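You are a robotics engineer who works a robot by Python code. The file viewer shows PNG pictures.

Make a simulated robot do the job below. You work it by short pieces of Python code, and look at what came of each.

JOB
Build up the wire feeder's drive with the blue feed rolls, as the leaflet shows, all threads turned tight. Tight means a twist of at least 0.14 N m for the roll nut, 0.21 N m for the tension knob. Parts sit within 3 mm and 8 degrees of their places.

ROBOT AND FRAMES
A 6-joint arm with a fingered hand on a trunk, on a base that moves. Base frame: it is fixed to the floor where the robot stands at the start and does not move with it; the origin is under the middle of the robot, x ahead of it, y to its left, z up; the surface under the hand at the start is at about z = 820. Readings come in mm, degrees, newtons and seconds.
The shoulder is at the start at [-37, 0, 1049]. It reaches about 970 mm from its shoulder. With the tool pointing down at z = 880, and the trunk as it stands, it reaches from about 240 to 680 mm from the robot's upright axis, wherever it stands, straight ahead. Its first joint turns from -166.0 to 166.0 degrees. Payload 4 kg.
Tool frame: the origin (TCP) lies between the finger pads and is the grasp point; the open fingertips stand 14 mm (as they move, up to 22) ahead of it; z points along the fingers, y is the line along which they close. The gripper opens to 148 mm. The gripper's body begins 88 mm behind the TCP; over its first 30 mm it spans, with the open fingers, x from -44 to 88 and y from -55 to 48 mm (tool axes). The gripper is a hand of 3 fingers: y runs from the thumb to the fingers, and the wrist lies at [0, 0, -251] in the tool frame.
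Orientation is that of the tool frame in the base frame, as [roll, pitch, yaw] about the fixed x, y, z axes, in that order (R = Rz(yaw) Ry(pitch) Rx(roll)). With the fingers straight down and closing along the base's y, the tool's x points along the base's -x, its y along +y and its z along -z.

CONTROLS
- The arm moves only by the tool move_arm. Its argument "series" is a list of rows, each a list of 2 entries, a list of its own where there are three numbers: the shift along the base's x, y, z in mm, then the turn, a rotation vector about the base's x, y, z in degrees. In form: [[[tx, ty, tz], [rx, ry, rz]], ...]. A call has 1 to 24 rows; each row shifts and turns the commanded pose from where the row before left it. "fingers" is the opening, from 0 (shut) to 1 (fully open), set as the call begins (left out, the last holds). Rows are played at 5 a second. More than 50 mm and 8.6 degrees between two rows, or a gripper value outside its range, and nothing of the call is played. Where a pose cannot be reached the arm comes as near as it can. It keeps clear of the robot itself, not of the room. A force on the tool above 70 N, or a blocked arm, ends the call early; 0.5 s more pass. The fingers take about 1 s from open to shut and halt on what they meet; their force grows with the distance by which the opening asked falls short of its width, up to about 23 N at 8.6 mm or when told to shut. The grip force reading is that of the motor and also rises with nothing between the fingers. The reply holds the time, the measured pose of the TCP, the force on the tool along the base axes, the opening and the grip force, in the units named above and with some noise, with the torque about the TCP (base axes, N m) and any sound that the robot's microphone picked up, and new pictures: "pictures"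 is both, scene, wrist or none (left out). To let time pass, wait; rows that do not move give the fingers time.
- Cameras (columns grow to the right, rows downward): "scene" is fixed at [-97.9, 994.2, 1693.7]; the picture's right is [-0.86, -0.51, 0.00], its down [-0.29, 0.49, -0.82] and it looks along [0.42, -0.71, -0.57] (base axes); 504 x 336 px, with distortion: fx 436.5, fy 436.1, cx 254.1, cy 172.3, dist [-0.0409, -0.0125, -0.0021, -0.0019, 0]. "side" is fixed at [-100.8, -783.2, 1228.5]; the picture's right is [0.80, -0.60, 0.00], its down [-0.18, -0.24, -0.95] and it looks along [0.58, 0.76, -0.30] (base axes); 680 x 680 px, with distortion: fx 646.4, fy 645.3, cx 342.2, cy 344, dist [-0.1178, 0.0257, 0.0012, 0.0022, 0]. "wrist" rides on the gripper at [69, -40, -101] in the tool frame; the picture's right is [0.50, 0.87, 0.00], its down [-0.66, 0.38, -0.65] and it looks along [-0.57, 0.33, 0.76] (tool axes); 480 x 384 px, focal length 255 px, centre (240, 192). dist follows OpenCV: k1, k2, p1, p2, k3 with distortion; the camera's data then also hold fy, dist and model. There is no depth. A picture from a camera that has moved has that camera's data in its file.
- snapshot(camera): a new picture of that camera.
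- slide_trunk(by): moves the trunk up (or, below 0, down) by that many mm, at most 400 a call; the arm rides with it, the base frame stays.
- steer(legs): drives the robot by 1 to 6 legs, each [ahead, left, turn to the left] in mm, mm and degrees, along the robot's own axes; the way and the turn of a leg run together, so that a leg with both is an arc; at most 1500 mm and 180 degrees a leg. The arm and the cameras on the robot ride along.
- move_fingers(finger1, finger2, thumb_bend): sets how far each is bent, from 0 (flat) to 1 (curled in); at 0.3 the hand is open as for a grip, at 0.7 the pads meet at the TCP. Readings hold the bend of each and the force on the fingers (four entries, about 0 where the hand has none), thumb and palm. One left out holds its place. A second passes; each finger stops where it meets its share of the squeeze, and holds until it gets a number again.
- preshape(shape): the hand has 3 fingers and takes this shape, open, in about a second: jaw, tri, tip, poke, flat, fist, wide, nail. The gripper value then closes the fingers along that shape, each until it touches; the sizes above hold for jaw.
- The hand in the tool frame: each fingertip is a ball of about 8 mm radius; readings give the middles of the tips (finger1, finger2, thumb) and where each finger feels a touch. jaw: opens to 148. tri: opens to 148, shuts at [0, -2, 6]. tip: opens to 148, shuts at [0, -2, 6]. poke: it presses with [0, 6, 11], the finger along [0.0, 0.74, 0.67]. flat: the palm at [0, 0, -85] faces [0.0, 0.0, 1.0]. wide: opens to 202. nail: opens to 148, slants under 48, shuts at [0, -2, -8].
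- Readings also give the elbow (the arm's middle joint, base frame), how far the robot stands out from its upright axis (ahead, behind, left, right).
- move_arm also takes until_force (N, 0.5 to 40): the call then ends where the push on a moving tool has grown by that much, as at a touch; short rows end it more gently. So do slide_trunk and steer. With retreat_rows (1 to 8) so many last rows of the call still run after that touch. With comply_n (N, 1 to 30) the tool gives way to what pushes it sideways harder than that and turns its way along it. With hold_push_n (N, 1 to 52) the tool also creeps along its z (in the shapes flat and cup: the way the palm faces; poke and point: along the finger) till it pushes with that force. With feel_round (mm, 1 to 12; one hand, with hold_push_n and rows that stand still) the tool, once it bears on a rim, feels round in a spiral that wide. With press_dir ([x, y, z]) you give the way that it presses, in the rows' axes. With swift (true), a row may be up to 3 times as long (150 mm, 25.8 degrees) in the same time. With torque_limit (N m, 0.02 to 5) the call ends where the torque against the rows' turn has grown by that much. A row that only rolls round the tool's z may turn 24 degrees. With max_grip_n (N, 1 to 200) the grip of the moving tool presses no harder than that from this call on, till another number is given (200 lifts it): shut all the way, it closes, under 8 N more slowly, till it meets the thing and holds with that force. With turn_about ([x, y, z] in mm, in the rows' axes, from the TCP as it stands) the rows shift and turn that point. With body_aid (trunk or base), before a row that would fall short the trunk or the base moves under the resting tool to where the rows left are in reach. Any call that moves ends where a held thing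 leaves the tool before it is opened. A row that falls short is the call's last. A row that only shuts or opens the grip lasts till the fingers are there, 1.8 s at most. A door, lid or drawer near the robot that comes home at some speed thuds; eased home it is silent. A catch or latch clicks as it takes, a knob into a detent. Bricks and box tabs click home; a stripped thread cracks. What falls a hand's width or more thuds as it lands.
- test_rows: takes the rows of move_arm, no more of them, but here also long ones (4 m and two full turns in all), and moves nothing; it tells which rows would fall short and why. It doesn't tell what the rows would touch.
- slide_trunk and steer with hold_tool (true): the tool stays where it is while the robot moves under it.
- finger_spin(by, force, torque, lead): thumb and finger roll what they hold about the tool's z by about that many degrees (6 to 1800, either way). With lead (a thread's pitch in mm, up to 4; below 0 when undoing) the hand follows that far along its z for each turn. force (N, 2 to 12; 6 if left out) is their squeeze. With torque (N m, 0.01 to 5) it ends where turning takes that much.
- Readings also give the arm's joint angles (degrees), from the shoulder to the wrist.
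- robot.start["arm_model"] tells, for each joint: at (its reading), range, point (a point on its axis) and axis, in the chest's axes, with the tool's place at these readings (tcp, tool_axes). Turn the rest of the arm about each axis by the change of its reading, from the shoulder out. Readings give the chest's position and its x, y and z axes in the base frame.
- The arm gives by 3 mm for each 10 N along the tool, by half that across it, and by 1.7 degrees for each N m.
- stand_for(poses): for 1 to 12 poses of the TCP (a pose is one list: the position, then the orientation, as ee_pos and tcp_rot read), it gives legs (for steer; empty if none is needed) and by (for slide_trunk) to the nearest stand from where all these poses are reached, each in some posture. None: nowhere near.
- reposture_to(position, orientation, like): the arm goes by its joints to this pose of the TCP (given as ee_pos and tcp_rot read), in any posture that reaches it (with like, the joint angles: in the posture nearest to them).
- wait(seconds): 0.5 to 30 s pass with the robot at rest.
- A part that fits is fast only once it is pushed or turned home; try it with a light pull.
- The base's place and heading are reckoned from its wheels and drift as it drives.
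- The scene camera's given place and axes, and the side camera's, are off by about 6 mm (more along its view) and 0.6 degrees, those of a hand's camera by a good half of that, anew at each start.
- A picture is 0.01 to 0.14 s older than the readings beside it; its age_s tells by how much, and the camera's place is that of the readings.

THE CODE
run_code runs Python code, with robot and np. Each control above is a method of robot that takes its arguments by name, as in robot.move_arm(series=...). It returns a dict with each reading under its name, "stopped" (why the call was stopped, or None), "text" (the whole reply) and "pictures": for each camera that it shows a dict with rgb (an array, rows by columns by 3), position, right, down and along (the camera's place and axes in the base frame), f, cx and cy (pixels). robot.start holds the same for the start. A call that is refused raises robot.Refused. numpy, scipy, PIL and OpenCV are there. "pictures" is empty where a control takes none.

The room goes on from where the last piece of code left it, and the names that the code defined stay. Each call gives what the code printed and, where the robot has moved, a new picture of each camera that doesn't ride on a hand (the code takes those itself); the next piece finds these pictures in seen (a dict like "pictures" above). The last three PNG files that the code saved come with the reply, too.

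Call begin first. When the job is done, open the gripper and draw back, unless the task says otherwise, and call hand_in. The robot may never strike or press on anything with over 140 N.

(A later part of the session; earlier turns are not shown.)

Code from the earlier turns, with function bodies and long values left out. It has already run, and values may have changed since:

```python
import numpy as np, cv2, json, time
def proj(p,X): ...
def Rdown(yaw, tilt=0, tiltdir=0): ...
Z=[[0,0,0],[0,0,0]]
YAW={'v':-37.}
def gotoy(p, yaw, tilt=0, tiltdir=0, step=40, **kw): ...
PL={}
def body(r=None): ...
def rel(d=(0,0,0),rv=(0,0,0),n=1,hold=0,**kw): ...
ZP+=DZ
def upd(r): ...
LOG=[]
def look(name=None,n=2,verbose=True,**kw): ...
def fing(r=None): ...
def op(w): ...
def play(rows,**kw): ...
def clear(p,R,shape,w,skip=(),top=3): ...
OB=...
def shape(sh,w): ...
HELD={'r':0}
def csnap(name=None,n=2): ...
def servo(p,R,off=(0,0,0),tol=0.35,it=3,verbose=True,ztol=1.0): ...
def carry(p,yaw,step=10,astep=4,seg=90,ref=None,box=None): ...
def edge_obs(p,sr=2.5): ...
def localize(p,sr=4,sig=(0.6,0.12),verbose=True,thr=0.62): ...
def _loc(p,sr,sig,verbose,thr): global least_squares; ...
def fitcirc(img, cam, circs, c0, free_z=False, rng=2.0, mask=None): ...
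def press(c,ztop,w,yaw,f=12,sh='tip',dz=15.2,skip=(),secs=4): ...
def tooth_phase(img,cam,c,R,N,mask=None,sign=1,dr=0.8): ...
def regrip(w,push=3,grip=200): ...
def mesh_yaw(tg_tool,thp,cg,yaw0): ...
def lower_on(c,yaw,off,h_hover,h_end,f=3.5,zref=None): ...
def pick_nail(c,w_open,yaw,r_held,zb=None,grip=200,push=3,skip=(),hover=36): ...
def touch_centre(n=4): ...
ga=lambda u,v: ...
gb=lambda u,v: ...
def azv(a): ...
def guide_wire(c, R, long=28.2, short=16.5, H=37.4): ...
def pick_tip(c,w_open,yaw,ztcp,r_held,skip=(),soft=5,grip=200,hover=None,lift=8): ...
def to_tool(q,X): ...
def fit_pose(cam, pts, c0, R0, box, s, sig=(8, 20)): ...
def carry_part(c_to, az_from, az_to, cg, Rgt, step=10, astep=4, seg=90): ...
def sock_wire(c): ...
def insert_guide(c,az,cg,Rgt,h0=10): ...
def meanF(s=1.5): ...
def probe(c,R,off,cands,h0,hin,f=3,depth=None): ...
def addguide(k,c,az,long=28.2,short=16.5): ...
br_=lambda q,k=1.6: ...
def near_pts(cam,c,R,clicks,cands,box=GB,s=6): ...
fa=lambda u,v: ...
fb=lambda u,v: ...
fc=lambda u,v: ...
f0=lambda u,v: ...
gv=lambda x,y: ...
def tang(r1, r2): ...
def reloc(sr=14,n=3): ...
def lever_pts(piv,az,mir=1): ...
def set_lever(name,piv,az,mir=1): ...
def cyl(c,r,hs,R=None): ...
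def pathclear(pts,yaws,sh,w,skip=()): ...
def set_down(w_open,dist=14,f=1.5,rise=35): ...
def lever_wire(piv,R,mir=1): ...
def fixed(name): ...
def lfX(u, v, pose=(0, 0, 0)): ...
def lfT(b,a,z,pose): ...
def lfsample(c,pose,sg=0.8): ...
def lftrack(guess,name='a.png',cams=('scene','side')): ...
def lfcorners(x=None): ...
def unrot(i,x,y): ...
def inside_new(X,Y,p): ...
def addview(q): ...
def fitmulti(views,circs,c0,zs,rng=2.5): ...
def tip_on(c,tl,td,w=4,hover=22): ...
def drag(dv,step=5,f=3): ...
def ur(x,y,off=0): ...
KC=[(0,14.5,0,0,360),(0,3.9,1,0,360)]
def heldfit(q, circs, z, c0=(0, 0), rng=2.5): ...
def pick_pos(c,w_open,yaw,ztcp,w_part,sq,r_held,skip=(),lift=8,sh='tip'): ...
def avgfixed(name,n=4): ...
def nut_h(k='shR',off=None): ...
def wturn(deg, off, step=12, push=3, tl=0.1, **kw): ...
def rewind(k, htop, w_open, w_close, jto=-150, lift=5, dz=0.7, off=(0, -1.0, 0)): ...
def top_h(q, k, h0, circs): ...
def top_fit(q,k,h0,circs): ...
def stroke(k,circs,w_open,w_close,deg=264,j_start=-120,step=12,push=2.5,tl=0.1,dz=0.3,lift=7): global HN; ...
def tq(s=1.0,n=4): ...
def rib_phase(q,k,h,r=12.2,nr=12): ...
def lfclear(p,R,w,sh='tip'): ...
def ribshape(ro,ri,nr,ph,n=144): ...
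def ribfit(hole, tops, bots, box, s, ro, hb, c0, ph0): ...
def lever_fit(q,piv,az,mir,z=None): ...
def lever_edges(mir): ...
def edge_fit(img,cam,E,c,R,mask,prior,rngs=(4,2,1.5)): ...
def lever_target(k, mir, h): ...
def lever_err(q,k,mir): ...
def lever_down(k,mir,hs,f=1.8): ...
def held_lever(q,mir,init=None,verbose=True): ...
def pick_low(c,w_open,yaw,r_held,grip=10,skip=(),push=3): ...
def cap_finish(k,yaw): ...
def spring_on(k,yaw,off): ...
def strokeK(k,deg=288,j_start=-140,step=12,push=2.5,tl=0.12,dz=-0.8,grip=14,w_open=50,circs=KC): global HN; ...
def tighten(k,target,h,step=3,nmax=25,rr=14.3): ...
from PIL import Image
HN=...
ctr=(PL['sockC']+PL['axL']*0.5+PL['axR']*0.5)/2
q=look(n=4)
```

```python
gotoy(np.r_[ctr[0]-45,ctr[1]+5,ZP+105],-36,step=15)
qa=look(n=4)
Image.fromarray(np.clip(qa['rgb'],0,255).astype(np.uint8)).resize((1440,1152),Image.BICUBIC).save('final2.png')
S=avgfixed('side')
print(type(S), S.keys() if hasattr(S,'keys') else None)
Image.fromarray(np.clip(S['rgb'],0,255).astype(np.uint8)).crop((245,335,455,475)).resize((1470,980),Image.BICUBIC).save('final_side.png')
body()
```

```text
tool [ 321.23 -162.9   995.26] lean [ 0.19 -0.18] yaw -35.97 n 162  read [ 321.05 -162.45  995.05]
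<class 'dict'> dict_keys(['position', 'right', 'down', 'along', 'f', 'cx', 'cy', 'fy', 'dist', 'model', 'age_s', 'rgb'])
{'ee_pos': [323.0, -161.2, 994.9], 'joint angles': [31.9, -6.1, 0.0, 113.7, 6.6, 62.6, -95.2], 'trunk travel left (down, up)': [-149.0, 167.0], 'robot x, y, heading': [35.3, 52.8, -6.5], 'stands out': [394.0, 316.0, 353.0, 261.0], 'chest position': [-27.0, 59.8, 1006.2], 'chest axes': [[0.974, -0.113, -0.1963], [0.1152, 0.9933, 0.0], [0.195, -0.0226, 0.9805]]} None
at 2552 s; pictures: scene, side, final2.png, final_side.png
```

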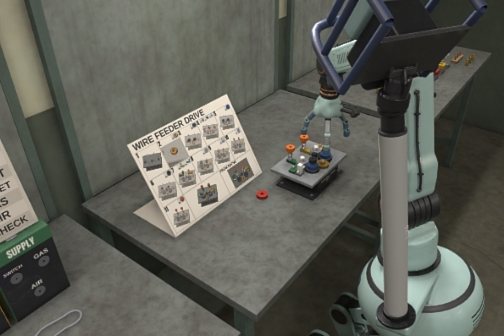

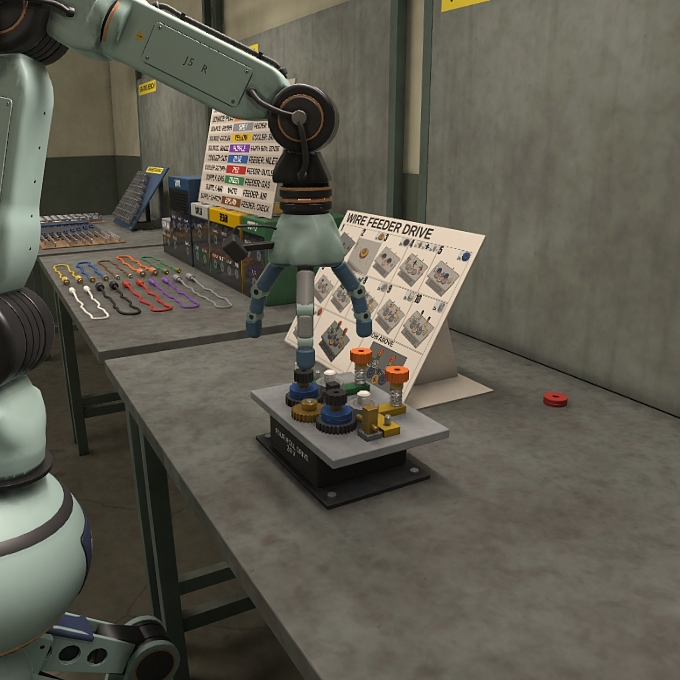

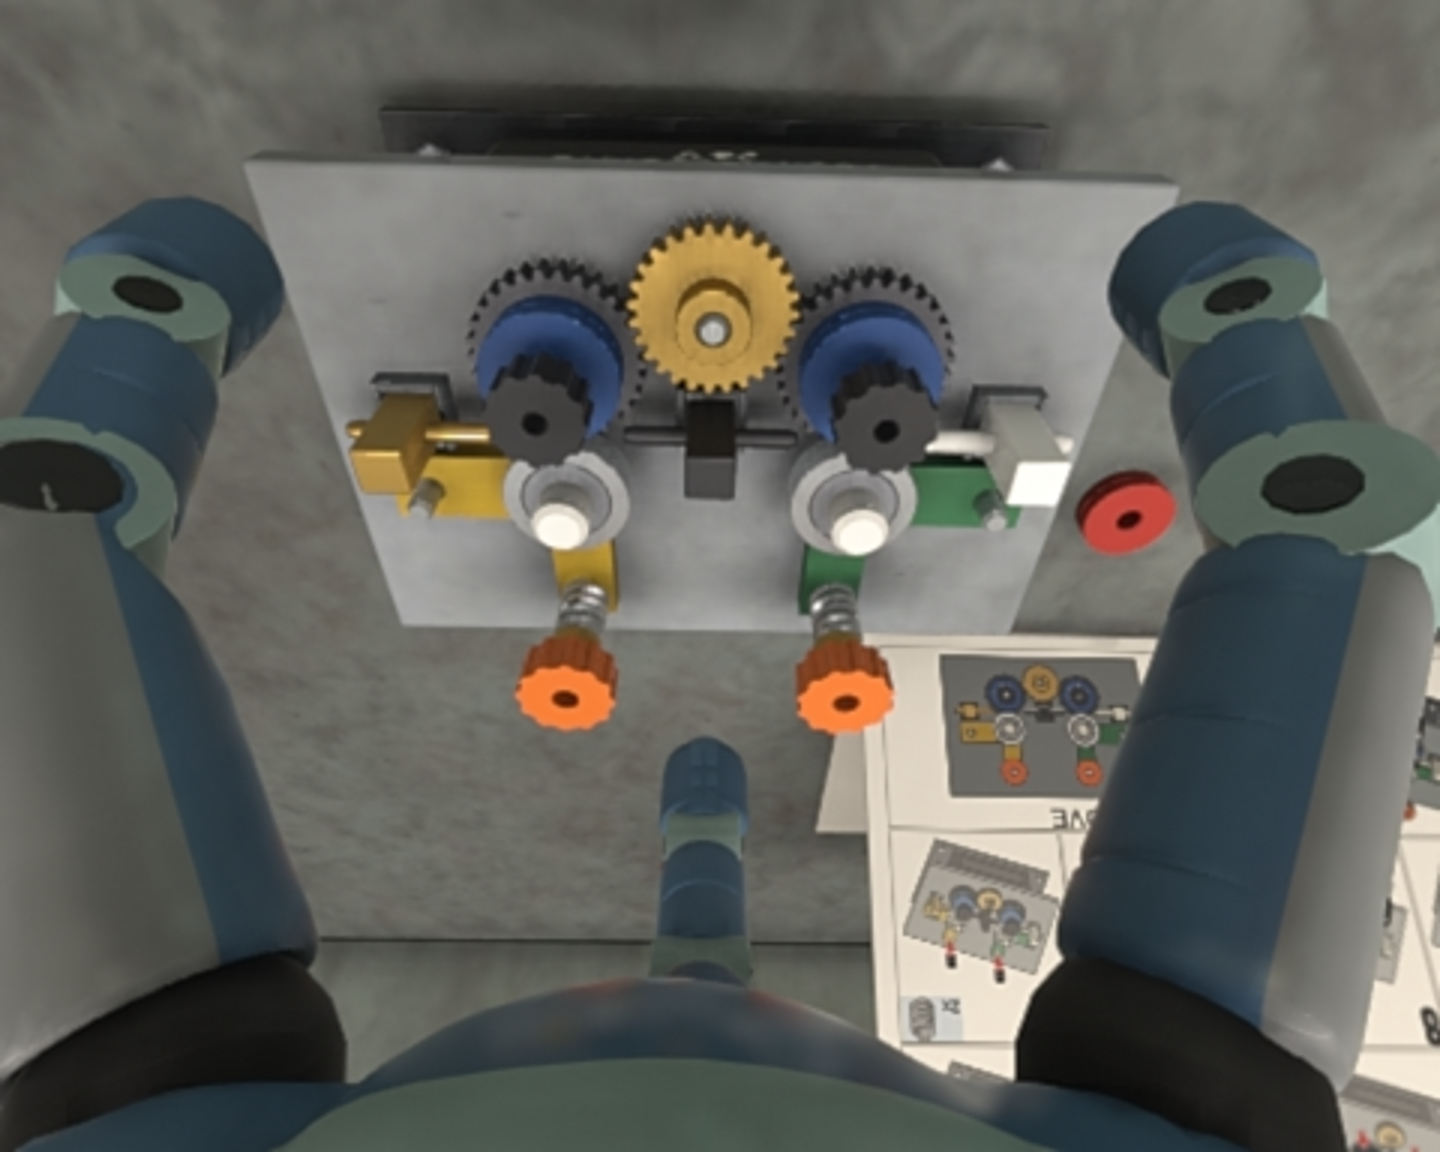

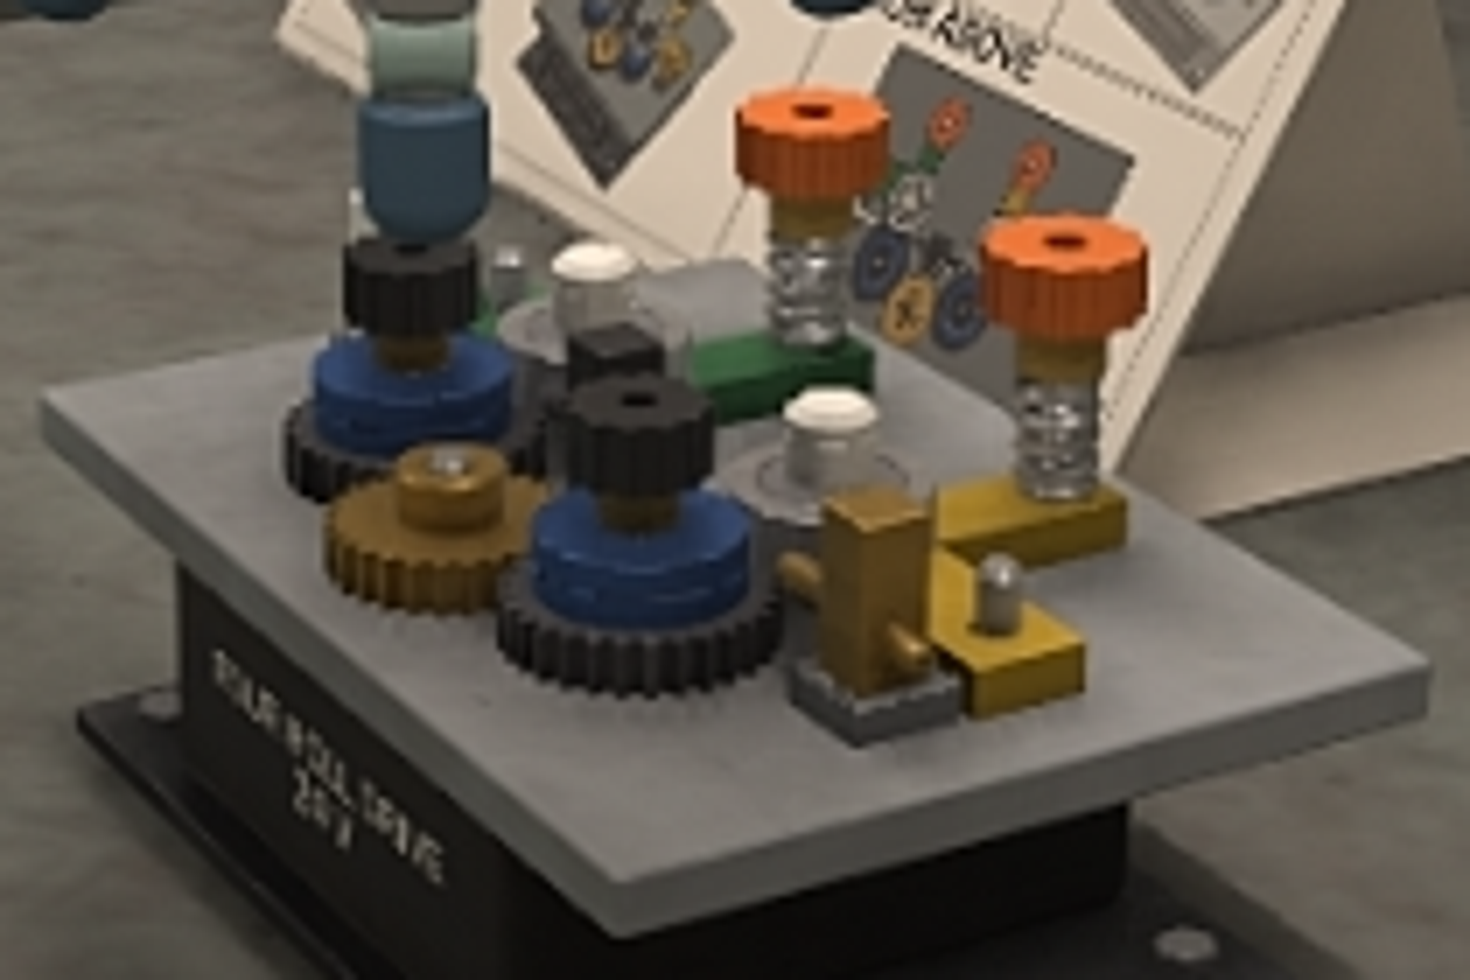

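```python
for k in ['pinion','pinionhub','gearL','gearR','rollL','nutL','guideL','guideC','guideR','bearL','capL','pin']:
    o=OB[k]; print(k,o[0],[np.round(x-ZP,1) if np.isscalar(x) and x>800 else np.round(x,1) for x in o[1:]])
import re
for i,t in enumerate(LOG):
    if re.search('snap|click|crack|thud',t):
        m=re.search(r'[^\n]*(snap|click|crack|thud)[^\n]*',t); f=re.search(r'wrist_force[^\n]*',t); tt=re.search(r'time[^\n]*',t)
        print(i,m.group(0)[:120],f.group(0) if f else '',tt.group(0)[:30] if tt else '')
```

```text
pinion c [array([ 323. , -161.7,  890.7]), 22.7, 0.0, 10.0]
pinionhub c [array([ 323. , -161.7,  890.7]), 9.5, 0.0, 19.0]
gearL c [array([ 342.6, -120.8,  923.6]), 24.8, 0.0, 9.6]
gearR c [array([ 332.1, -206.1,  923.6]), 24.8, 0.0, 9.6]
rollL c [array([ 342.6, -120.8,  923.6]), 19, 9.6, 21.1]
nutL c [array([ 342.6, -120.8,  923.6]), 13, 21.0, 43.6]
guideL b [array([367.6, -79.2]), array([6.6, 6.6]), -7.1, 0.0, 37.4]
guideC b [array([ 356.8, -166. ]), array([6.6, 6.6]), -7.1, 0.0, 37.4]
guideR b [array([ 346. , -252.8]), array([6.6, 6.6]), -7.1, 0.0, 37.4]
bearL c [array([ 381.9, -125.3,  922.2]), 19, 9.8, 21.3]
capL c [array([ 381.4, -125.4,  922.1]), 8, 21.0, 35.0]
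pin c [array([ 323. , -161.8,  912.6]), 3.6, 0.0, 22.0]
10 heard: thud wrist_force: [0.6, -0.1, 0.1] 
1005 heard: snap wrist_force: [1.1, -0.3, 2.5] 
1040 heard: snap wrist_force: [-0.4, 0.6, 1.9] 
at 2552 s; pictures: none, as the robot has not moved
```

```python
for i in list(range(1001,1008))+list(range(1037,1043)):
    t=LOG[i]; print(i,[re.search(k+r'[^\n]*',t).group(0) if re.search(k,t) else '' for k in ['ee_pos','wrist_force','heard']], t[:80].replace('\n',' | '))
c=np.array([323.0,-161.7])
for w,zt in ((5,19),(7,19),(21,10),(23,10)):
    res=[]
    for y in range(-120,60,5):
        cl=clear(np.r_[c,ZP+zt+14],Rdown(y),'tip',w,skip=('pin','plate','motor','foot'),top=1)[0]; res.append((cl[0],cl[1],y))
    print(w,zt,sorted(res)[::-1][:4])
```

```text
1001 ['ee_pos: [371.2, -209.9, 948.4]', 'wrist_force: [0.1, 0.2, -0.5]', ''] t: 1967.3 | ee_pos: [371.2, -209.9, 948.4] | tcp_rot: [-179.9, -0.2, 36.0] | wrist_for
1002 ['ee_pos: [371.3, -209.9, 948.1]', 'wrist_force: [0.1, -0.5, 0.2]', ''] t: 1969.0 | ee_pos: [371.3, -209.9, 948.1] | tcp_rot: [-179.9, -0.2, 36.0] | wrist_for
1003 ['ee_pos: [371.5, -208.4, 943.7]', 'wrist_force: [0.4, 1.2, 0.1]', ''] t: 1969.5 | ee_pos: [371.5, -208.4, 943.7] | tcp_rot: [-179.9, -0.2, 36.0] | wrist_for
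1004 ['ee_pos: [371.9, -210.3, 945.3]', 'wrist_force: [-0.1, 0.1, -0.4]', ''] t: 1970.0 | ee_pos: [371.9, -210.3, 945.3] | tcp_rot: [-179.9, -0.2, 36.0] | wrist_for
1005 ['ee_pos: [372.3, -210.0, 942.0]', 'wrist_force: [1.1, -0.3, 2.5]', 'heard: snap'] t: 1972.5 | ee_pos: [372.3, -210.0, 942.0] | tcp_rot: [-179.9, -0.3, 36.0] | wrist_for
1006 ['ee_pos: [372.1, -210.0, 942.0]', 'wrist_force: [0.4, 0.3, 4.9]', ''] t: 1974.2 | ee_pos: [372.1, -210.0, 942.0] | tcp_rot: [180.0, -0.3, 36.0] | wrist_forc
1007 ['ee_pos: [372.0, -209.7, 941.9]', 'wrist_force: [-0.1, -1.9, 9.3]', ''] t: 1975.9 | ee_pos: [372.0, -209.7, 941.9] | tcp_rot: [179.6, -0.3, 36.2] | wrist_forc
1037 ['ee_pos: [381.9, -125.5, 948.7]', 'wrist_force: [1.2, -1.0, 0.4]', ''] t: 2036.1 | ee_pos: [381.9, -125.5, 948.7] | tcp_rot: [-179.9, 0.1, 128.2] | wrist_for
1038 ['ee_pos: [381.3, -123.9, 944.7]', 'wrist_force: [0.2, 0.3, -0.7]', ''] t: 2036.6 | ee_pos: [381.3, -123.9, 944.7] | tcp_rot: [-179.9, 0.1, 128.2] | wrist_for
1039 ['ee_pos: [382.5, -123.0, 945.1]', 'wrist_force: [0.2, -0.6, -0.3]', ''] t: 2037.1 | ee_pos: [382.5, -123.0, 945.1] | tcp_rot: [-179.9, 0.1, 128.2] | wrist_for
1040 ['ee_pos: [381.1, -123.0, 941.6]', 'wrist_force: [-0.4, 0.6, 1.9]', 'heard: snap'] t: 2039.3 | ee_pos: [381.1, -123.0, 941.6] | tcp_rot: [-179.9, 0.1, 128.2] | wrist_for
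1041 ['ee_pos: [381.1, -122.8, 941.4]', 'wrist_force: [-1.2, -0.3, 6.0]', ''] t: 2040.6 | ee_pos: [381.1, -122.8, 941.4] | tcp_rot: [-179.9, 0.2, 128.2] | wrist_for
1042 ['ee_pos: [381.1, -122.6, 941.1]', 'wrist_force: [0.0, 0.4, 13.1]', ''] t: 2042.0 | ee_pos: [381.1, -122.6, 941.1] | tcp_rot: [180.0, 0.2, 128.2] | wrist_forc
5 19 [(-1.5, 'guideC', -10), (-1.8, 'nutL', 55), (-1.8, 'nutL', -65), (-2.6, 'guideC', -60)]
7 19 [(-2.1, 'nutR', -10), (-2.4, 'nutL', 55), (-2.4, 'nutL', -65), (-3.2, 'guideC', -60)]
21 10 [(-5.8, 'guideC', -60), (-6.1, 'guideC', -15), (-6.2, 'nutR', -10), (-6.8, 'nutL', 55)]
23 10 [(-5.6, 'guideC', -60), (-5.8, 'guideC', -15), (-6.6, 'nutR', -10), (-7.1, 'nutL', 55)]
at 2552 s; pictures: none, as the robot has not moved
```

```python
gotoy(np.r_[ctr[0]-125,ctr[1]+15,ZP+100],-36,step=20)
print(clear(np.r_[ctr[0]-125,ctr[1]+15,ZP+45],Rdown(-36),'tip',140))
qb=look(n=4)
gotoy(np.r_[ctr[0]-125,ctr[1]+15,ZP+55],-36,step=12)
qc=look(n=5)
def overlay(q,items,crop,sc,name):
    im=cv2.resize(np.clip(q['rgb'],0,255).astype(np.uint8),None,fx=sc,fy=sc,interpolation=cv2.INTER_CUBIC); raw=im.copy()
    for c,r,h,col in items:
        t=np.radians(np.arange(0,360,6)); X=np.c_[c[0]+r*np.cos(t),c[1]+r*np.sin(t),0*t+ZP+h]
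        for u,v in proj(q,X): cv2.circle(im,(int(u*sc),int(v*sc)),1,col,-1)
    x0,y0,x1,y1=[int(v*sc) for v in crop]
    Image.fromarray(np.vstack([raw[y0:y1,x0:x1],im[y0:y1,x0:x1]])).save(name)
items=[(PL['pin'],22.7,0,(255,0,0)),(PL['pin'],22.7,10,(0,255,0)),(PL['pin'],9.5,19,(0,255,255))]
for k in ('shL','shR'): items+=[(PL[k],24.8,0,(255,0,0)),(PL[k],24.8,9.6,(0,255,0))]
u,v=proj(qc,np.r_[PL['pin'][:2],ZP+10][None])[0]; print(u,v)
overlay(qc,items,(max(0,u-110),max(0,v-45),u+110,v+60),6,'pin_chk.png')
```

```text
gotoy off by 24.371121264292228 0.2673915522138291 turn about the tool's z of: [270.0, -70.0]
trunk travel left (down, up): [-149.0, 167.0]
robot x, y, heading: [35.3, 52.7, -6.5]
stands out: [339.0, 316.0, 353.0, 260.0]
chest position: [-26.9, 59.7, 1006.2]
chest axes: [[0.974, -0.1129, -0.1964], [0.1152, 0.9933, 0.0001], [0.1951, -0.0227, 0.9805]]
[(8.8, 'pin'), (11.8, 'pinionhub'), (20.8, 'pinion')]
  tool [ 266.93 -155.57  991.98] lean [ 0.2  -0.13] yaw -35.92 n 181  read [ 265.26 -156.41  991.85]
  tool [ 240.56 -151.76  945.12] lean [ 0.12 -0.19] yaw -35.94 n 133  read [ 239.28 -152.24  944.45]
234.3437055969332 220.95820972029355
at 2555 s; pictures: scene, side, pin_chk.png
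```

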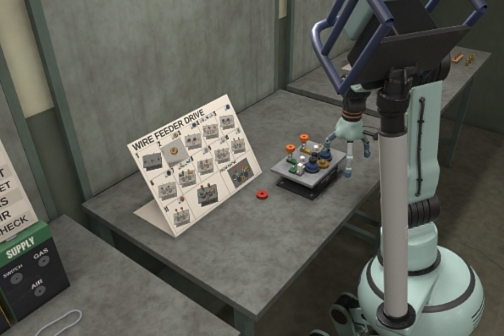

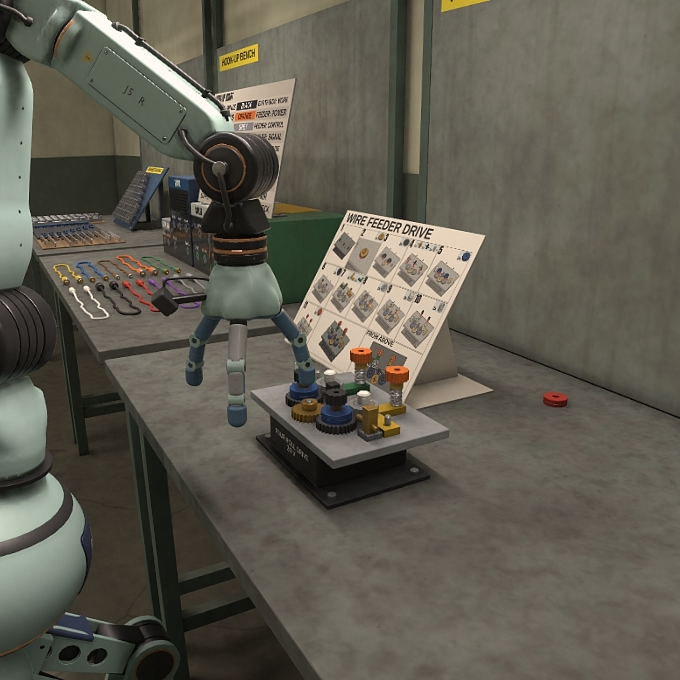

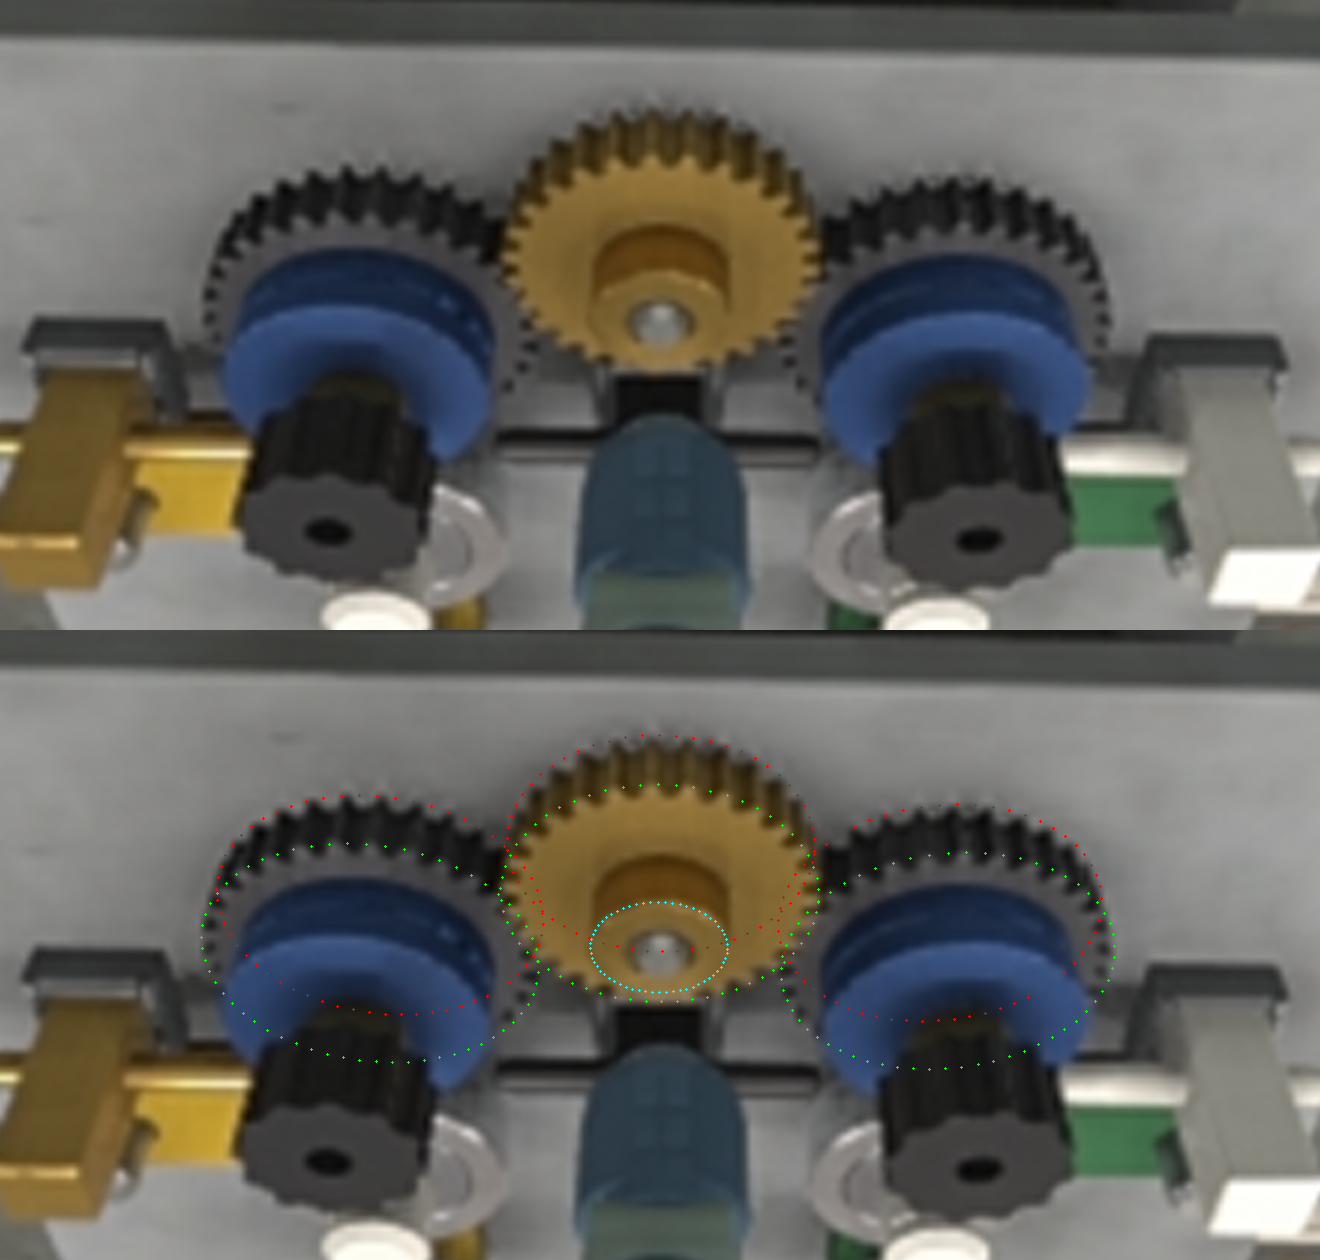

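```python
rel((0,0,45),n=5)
gotoy(np.r_[300,-140,ZP+110],-36,step=15)
gotoy(np.r_[330,-20,ZP+200],-20,step=25)
shape('jaw',147.8)
r=upd(robot.wait(seconds=2.0)); print(r['gripper_width'],r['wrist_force']); body()
a=robot.start['pictures']; print(a.keys())
sc=robot.snapshot(camera='scene')['pictures']['scene']['rgb']; sd=robot.snapshot(camera='side')['pictures']['side']['rgb']
A=np.hstack([a['scene']['rgb'],sc]); Image.fromarray(A.astype(np.uint8)).resize((A.shape[1]*2,A.shape[0]*2),Image.BICUBIC).save('cmp_scene.png')
if 'side' in a:
    B=np.hstack([a['side']['rgb'][150:560],sd[150:560]]); Image.fromarray(B.astype(np.uint8)).resize((int(B.shape[1]*1.5),int(B.shape[0]*1.5)),Image.BICUBIC).save('cmp_side.png')
```

```text
146.8 [-0.2, 0.6, 0.5]
{'ee_pos': [331.2, -18.4, 1091.7], 'joint angles': [7.6, -18.1, 0.0, 108.7, 1.5, 78.4, -84.3], 'trunk travel left (down, up)': [-149.0, 167.0], 'robot x, y, heading': [35.3, 52.8, -6.5], 'stands out': [389.0, 316.0, 353.0, 260.0], 'chest position': [-27.0, 59.8, 1006.2], 'chest axes': [[0.974, -0.113, -0.1963], [0.1152, 0.9933, 0.0], [0.195, -0.0226, 0.9806]]} None
dict_keys(['scene', 'wrist', 'side'])
at 2563 s; pictures: scene, side
```

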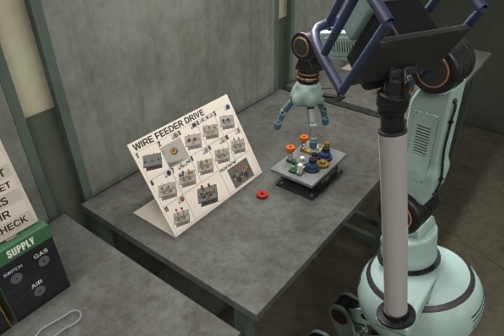

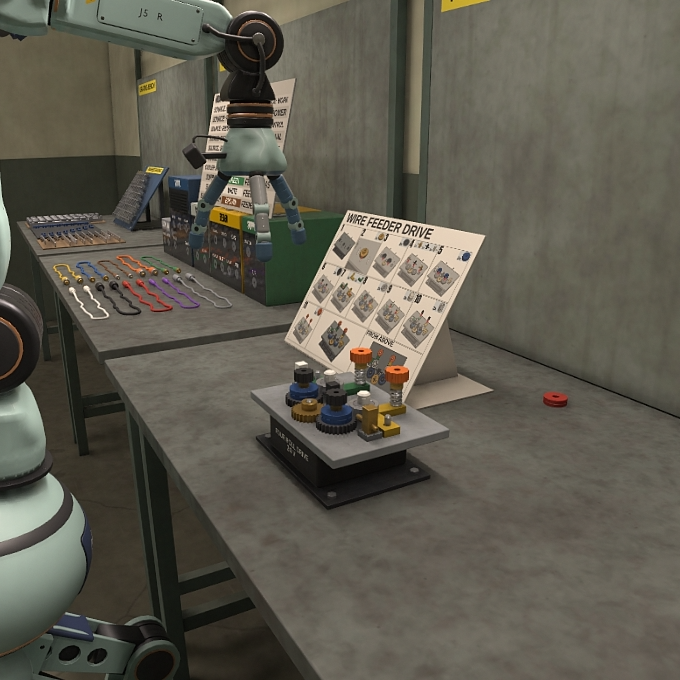

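```python
import os
print(os.getcwd(),[(f,os.path.getsize(f)) for f in ('cmp_scene.png','cmp_side.png') if os.path.exists(f)])
Image.fromarray(A.astype(np.uint8)).save('c1.png'); Image.fromarray(B.astype(np.uint8)).save('c2.png')
```

```text
/workdir/runs/start0 [('cmp_scene.png', 1266794), ('cmp_side.png', 1398616)]
at 2563 s; pictures: c1.png, c2.png
```

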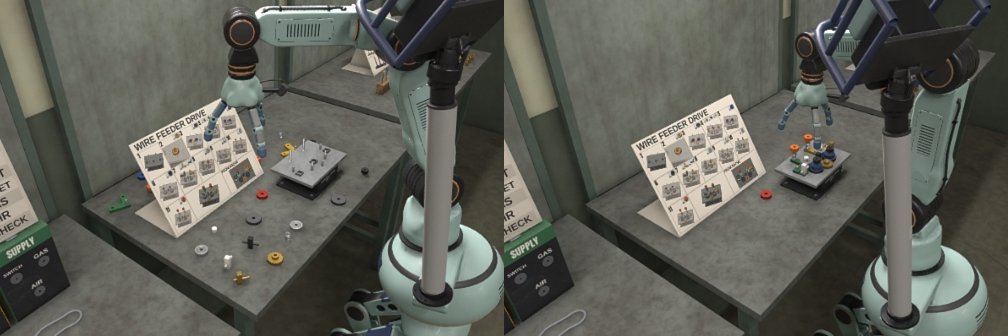

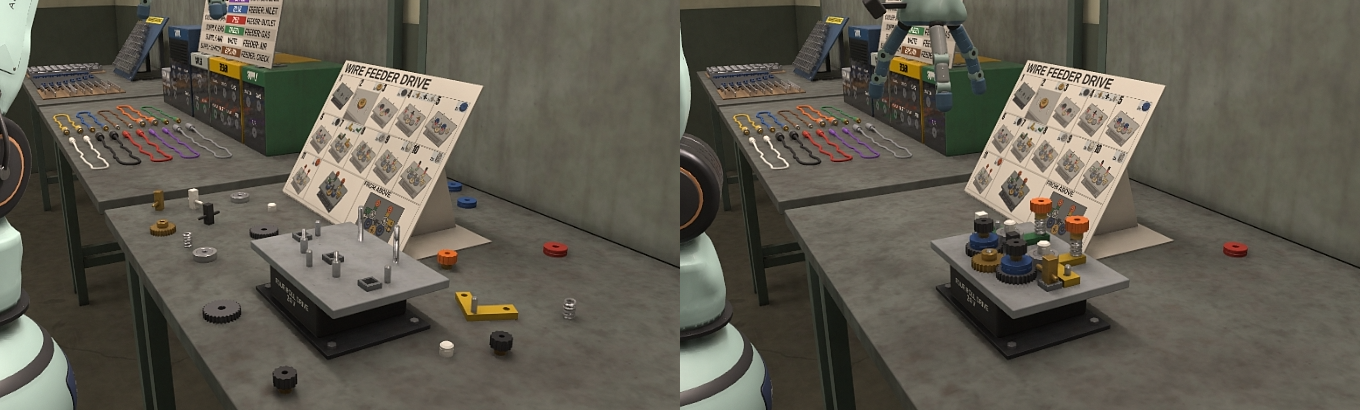

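Request:
hand_in()

```text
Handed in.
```

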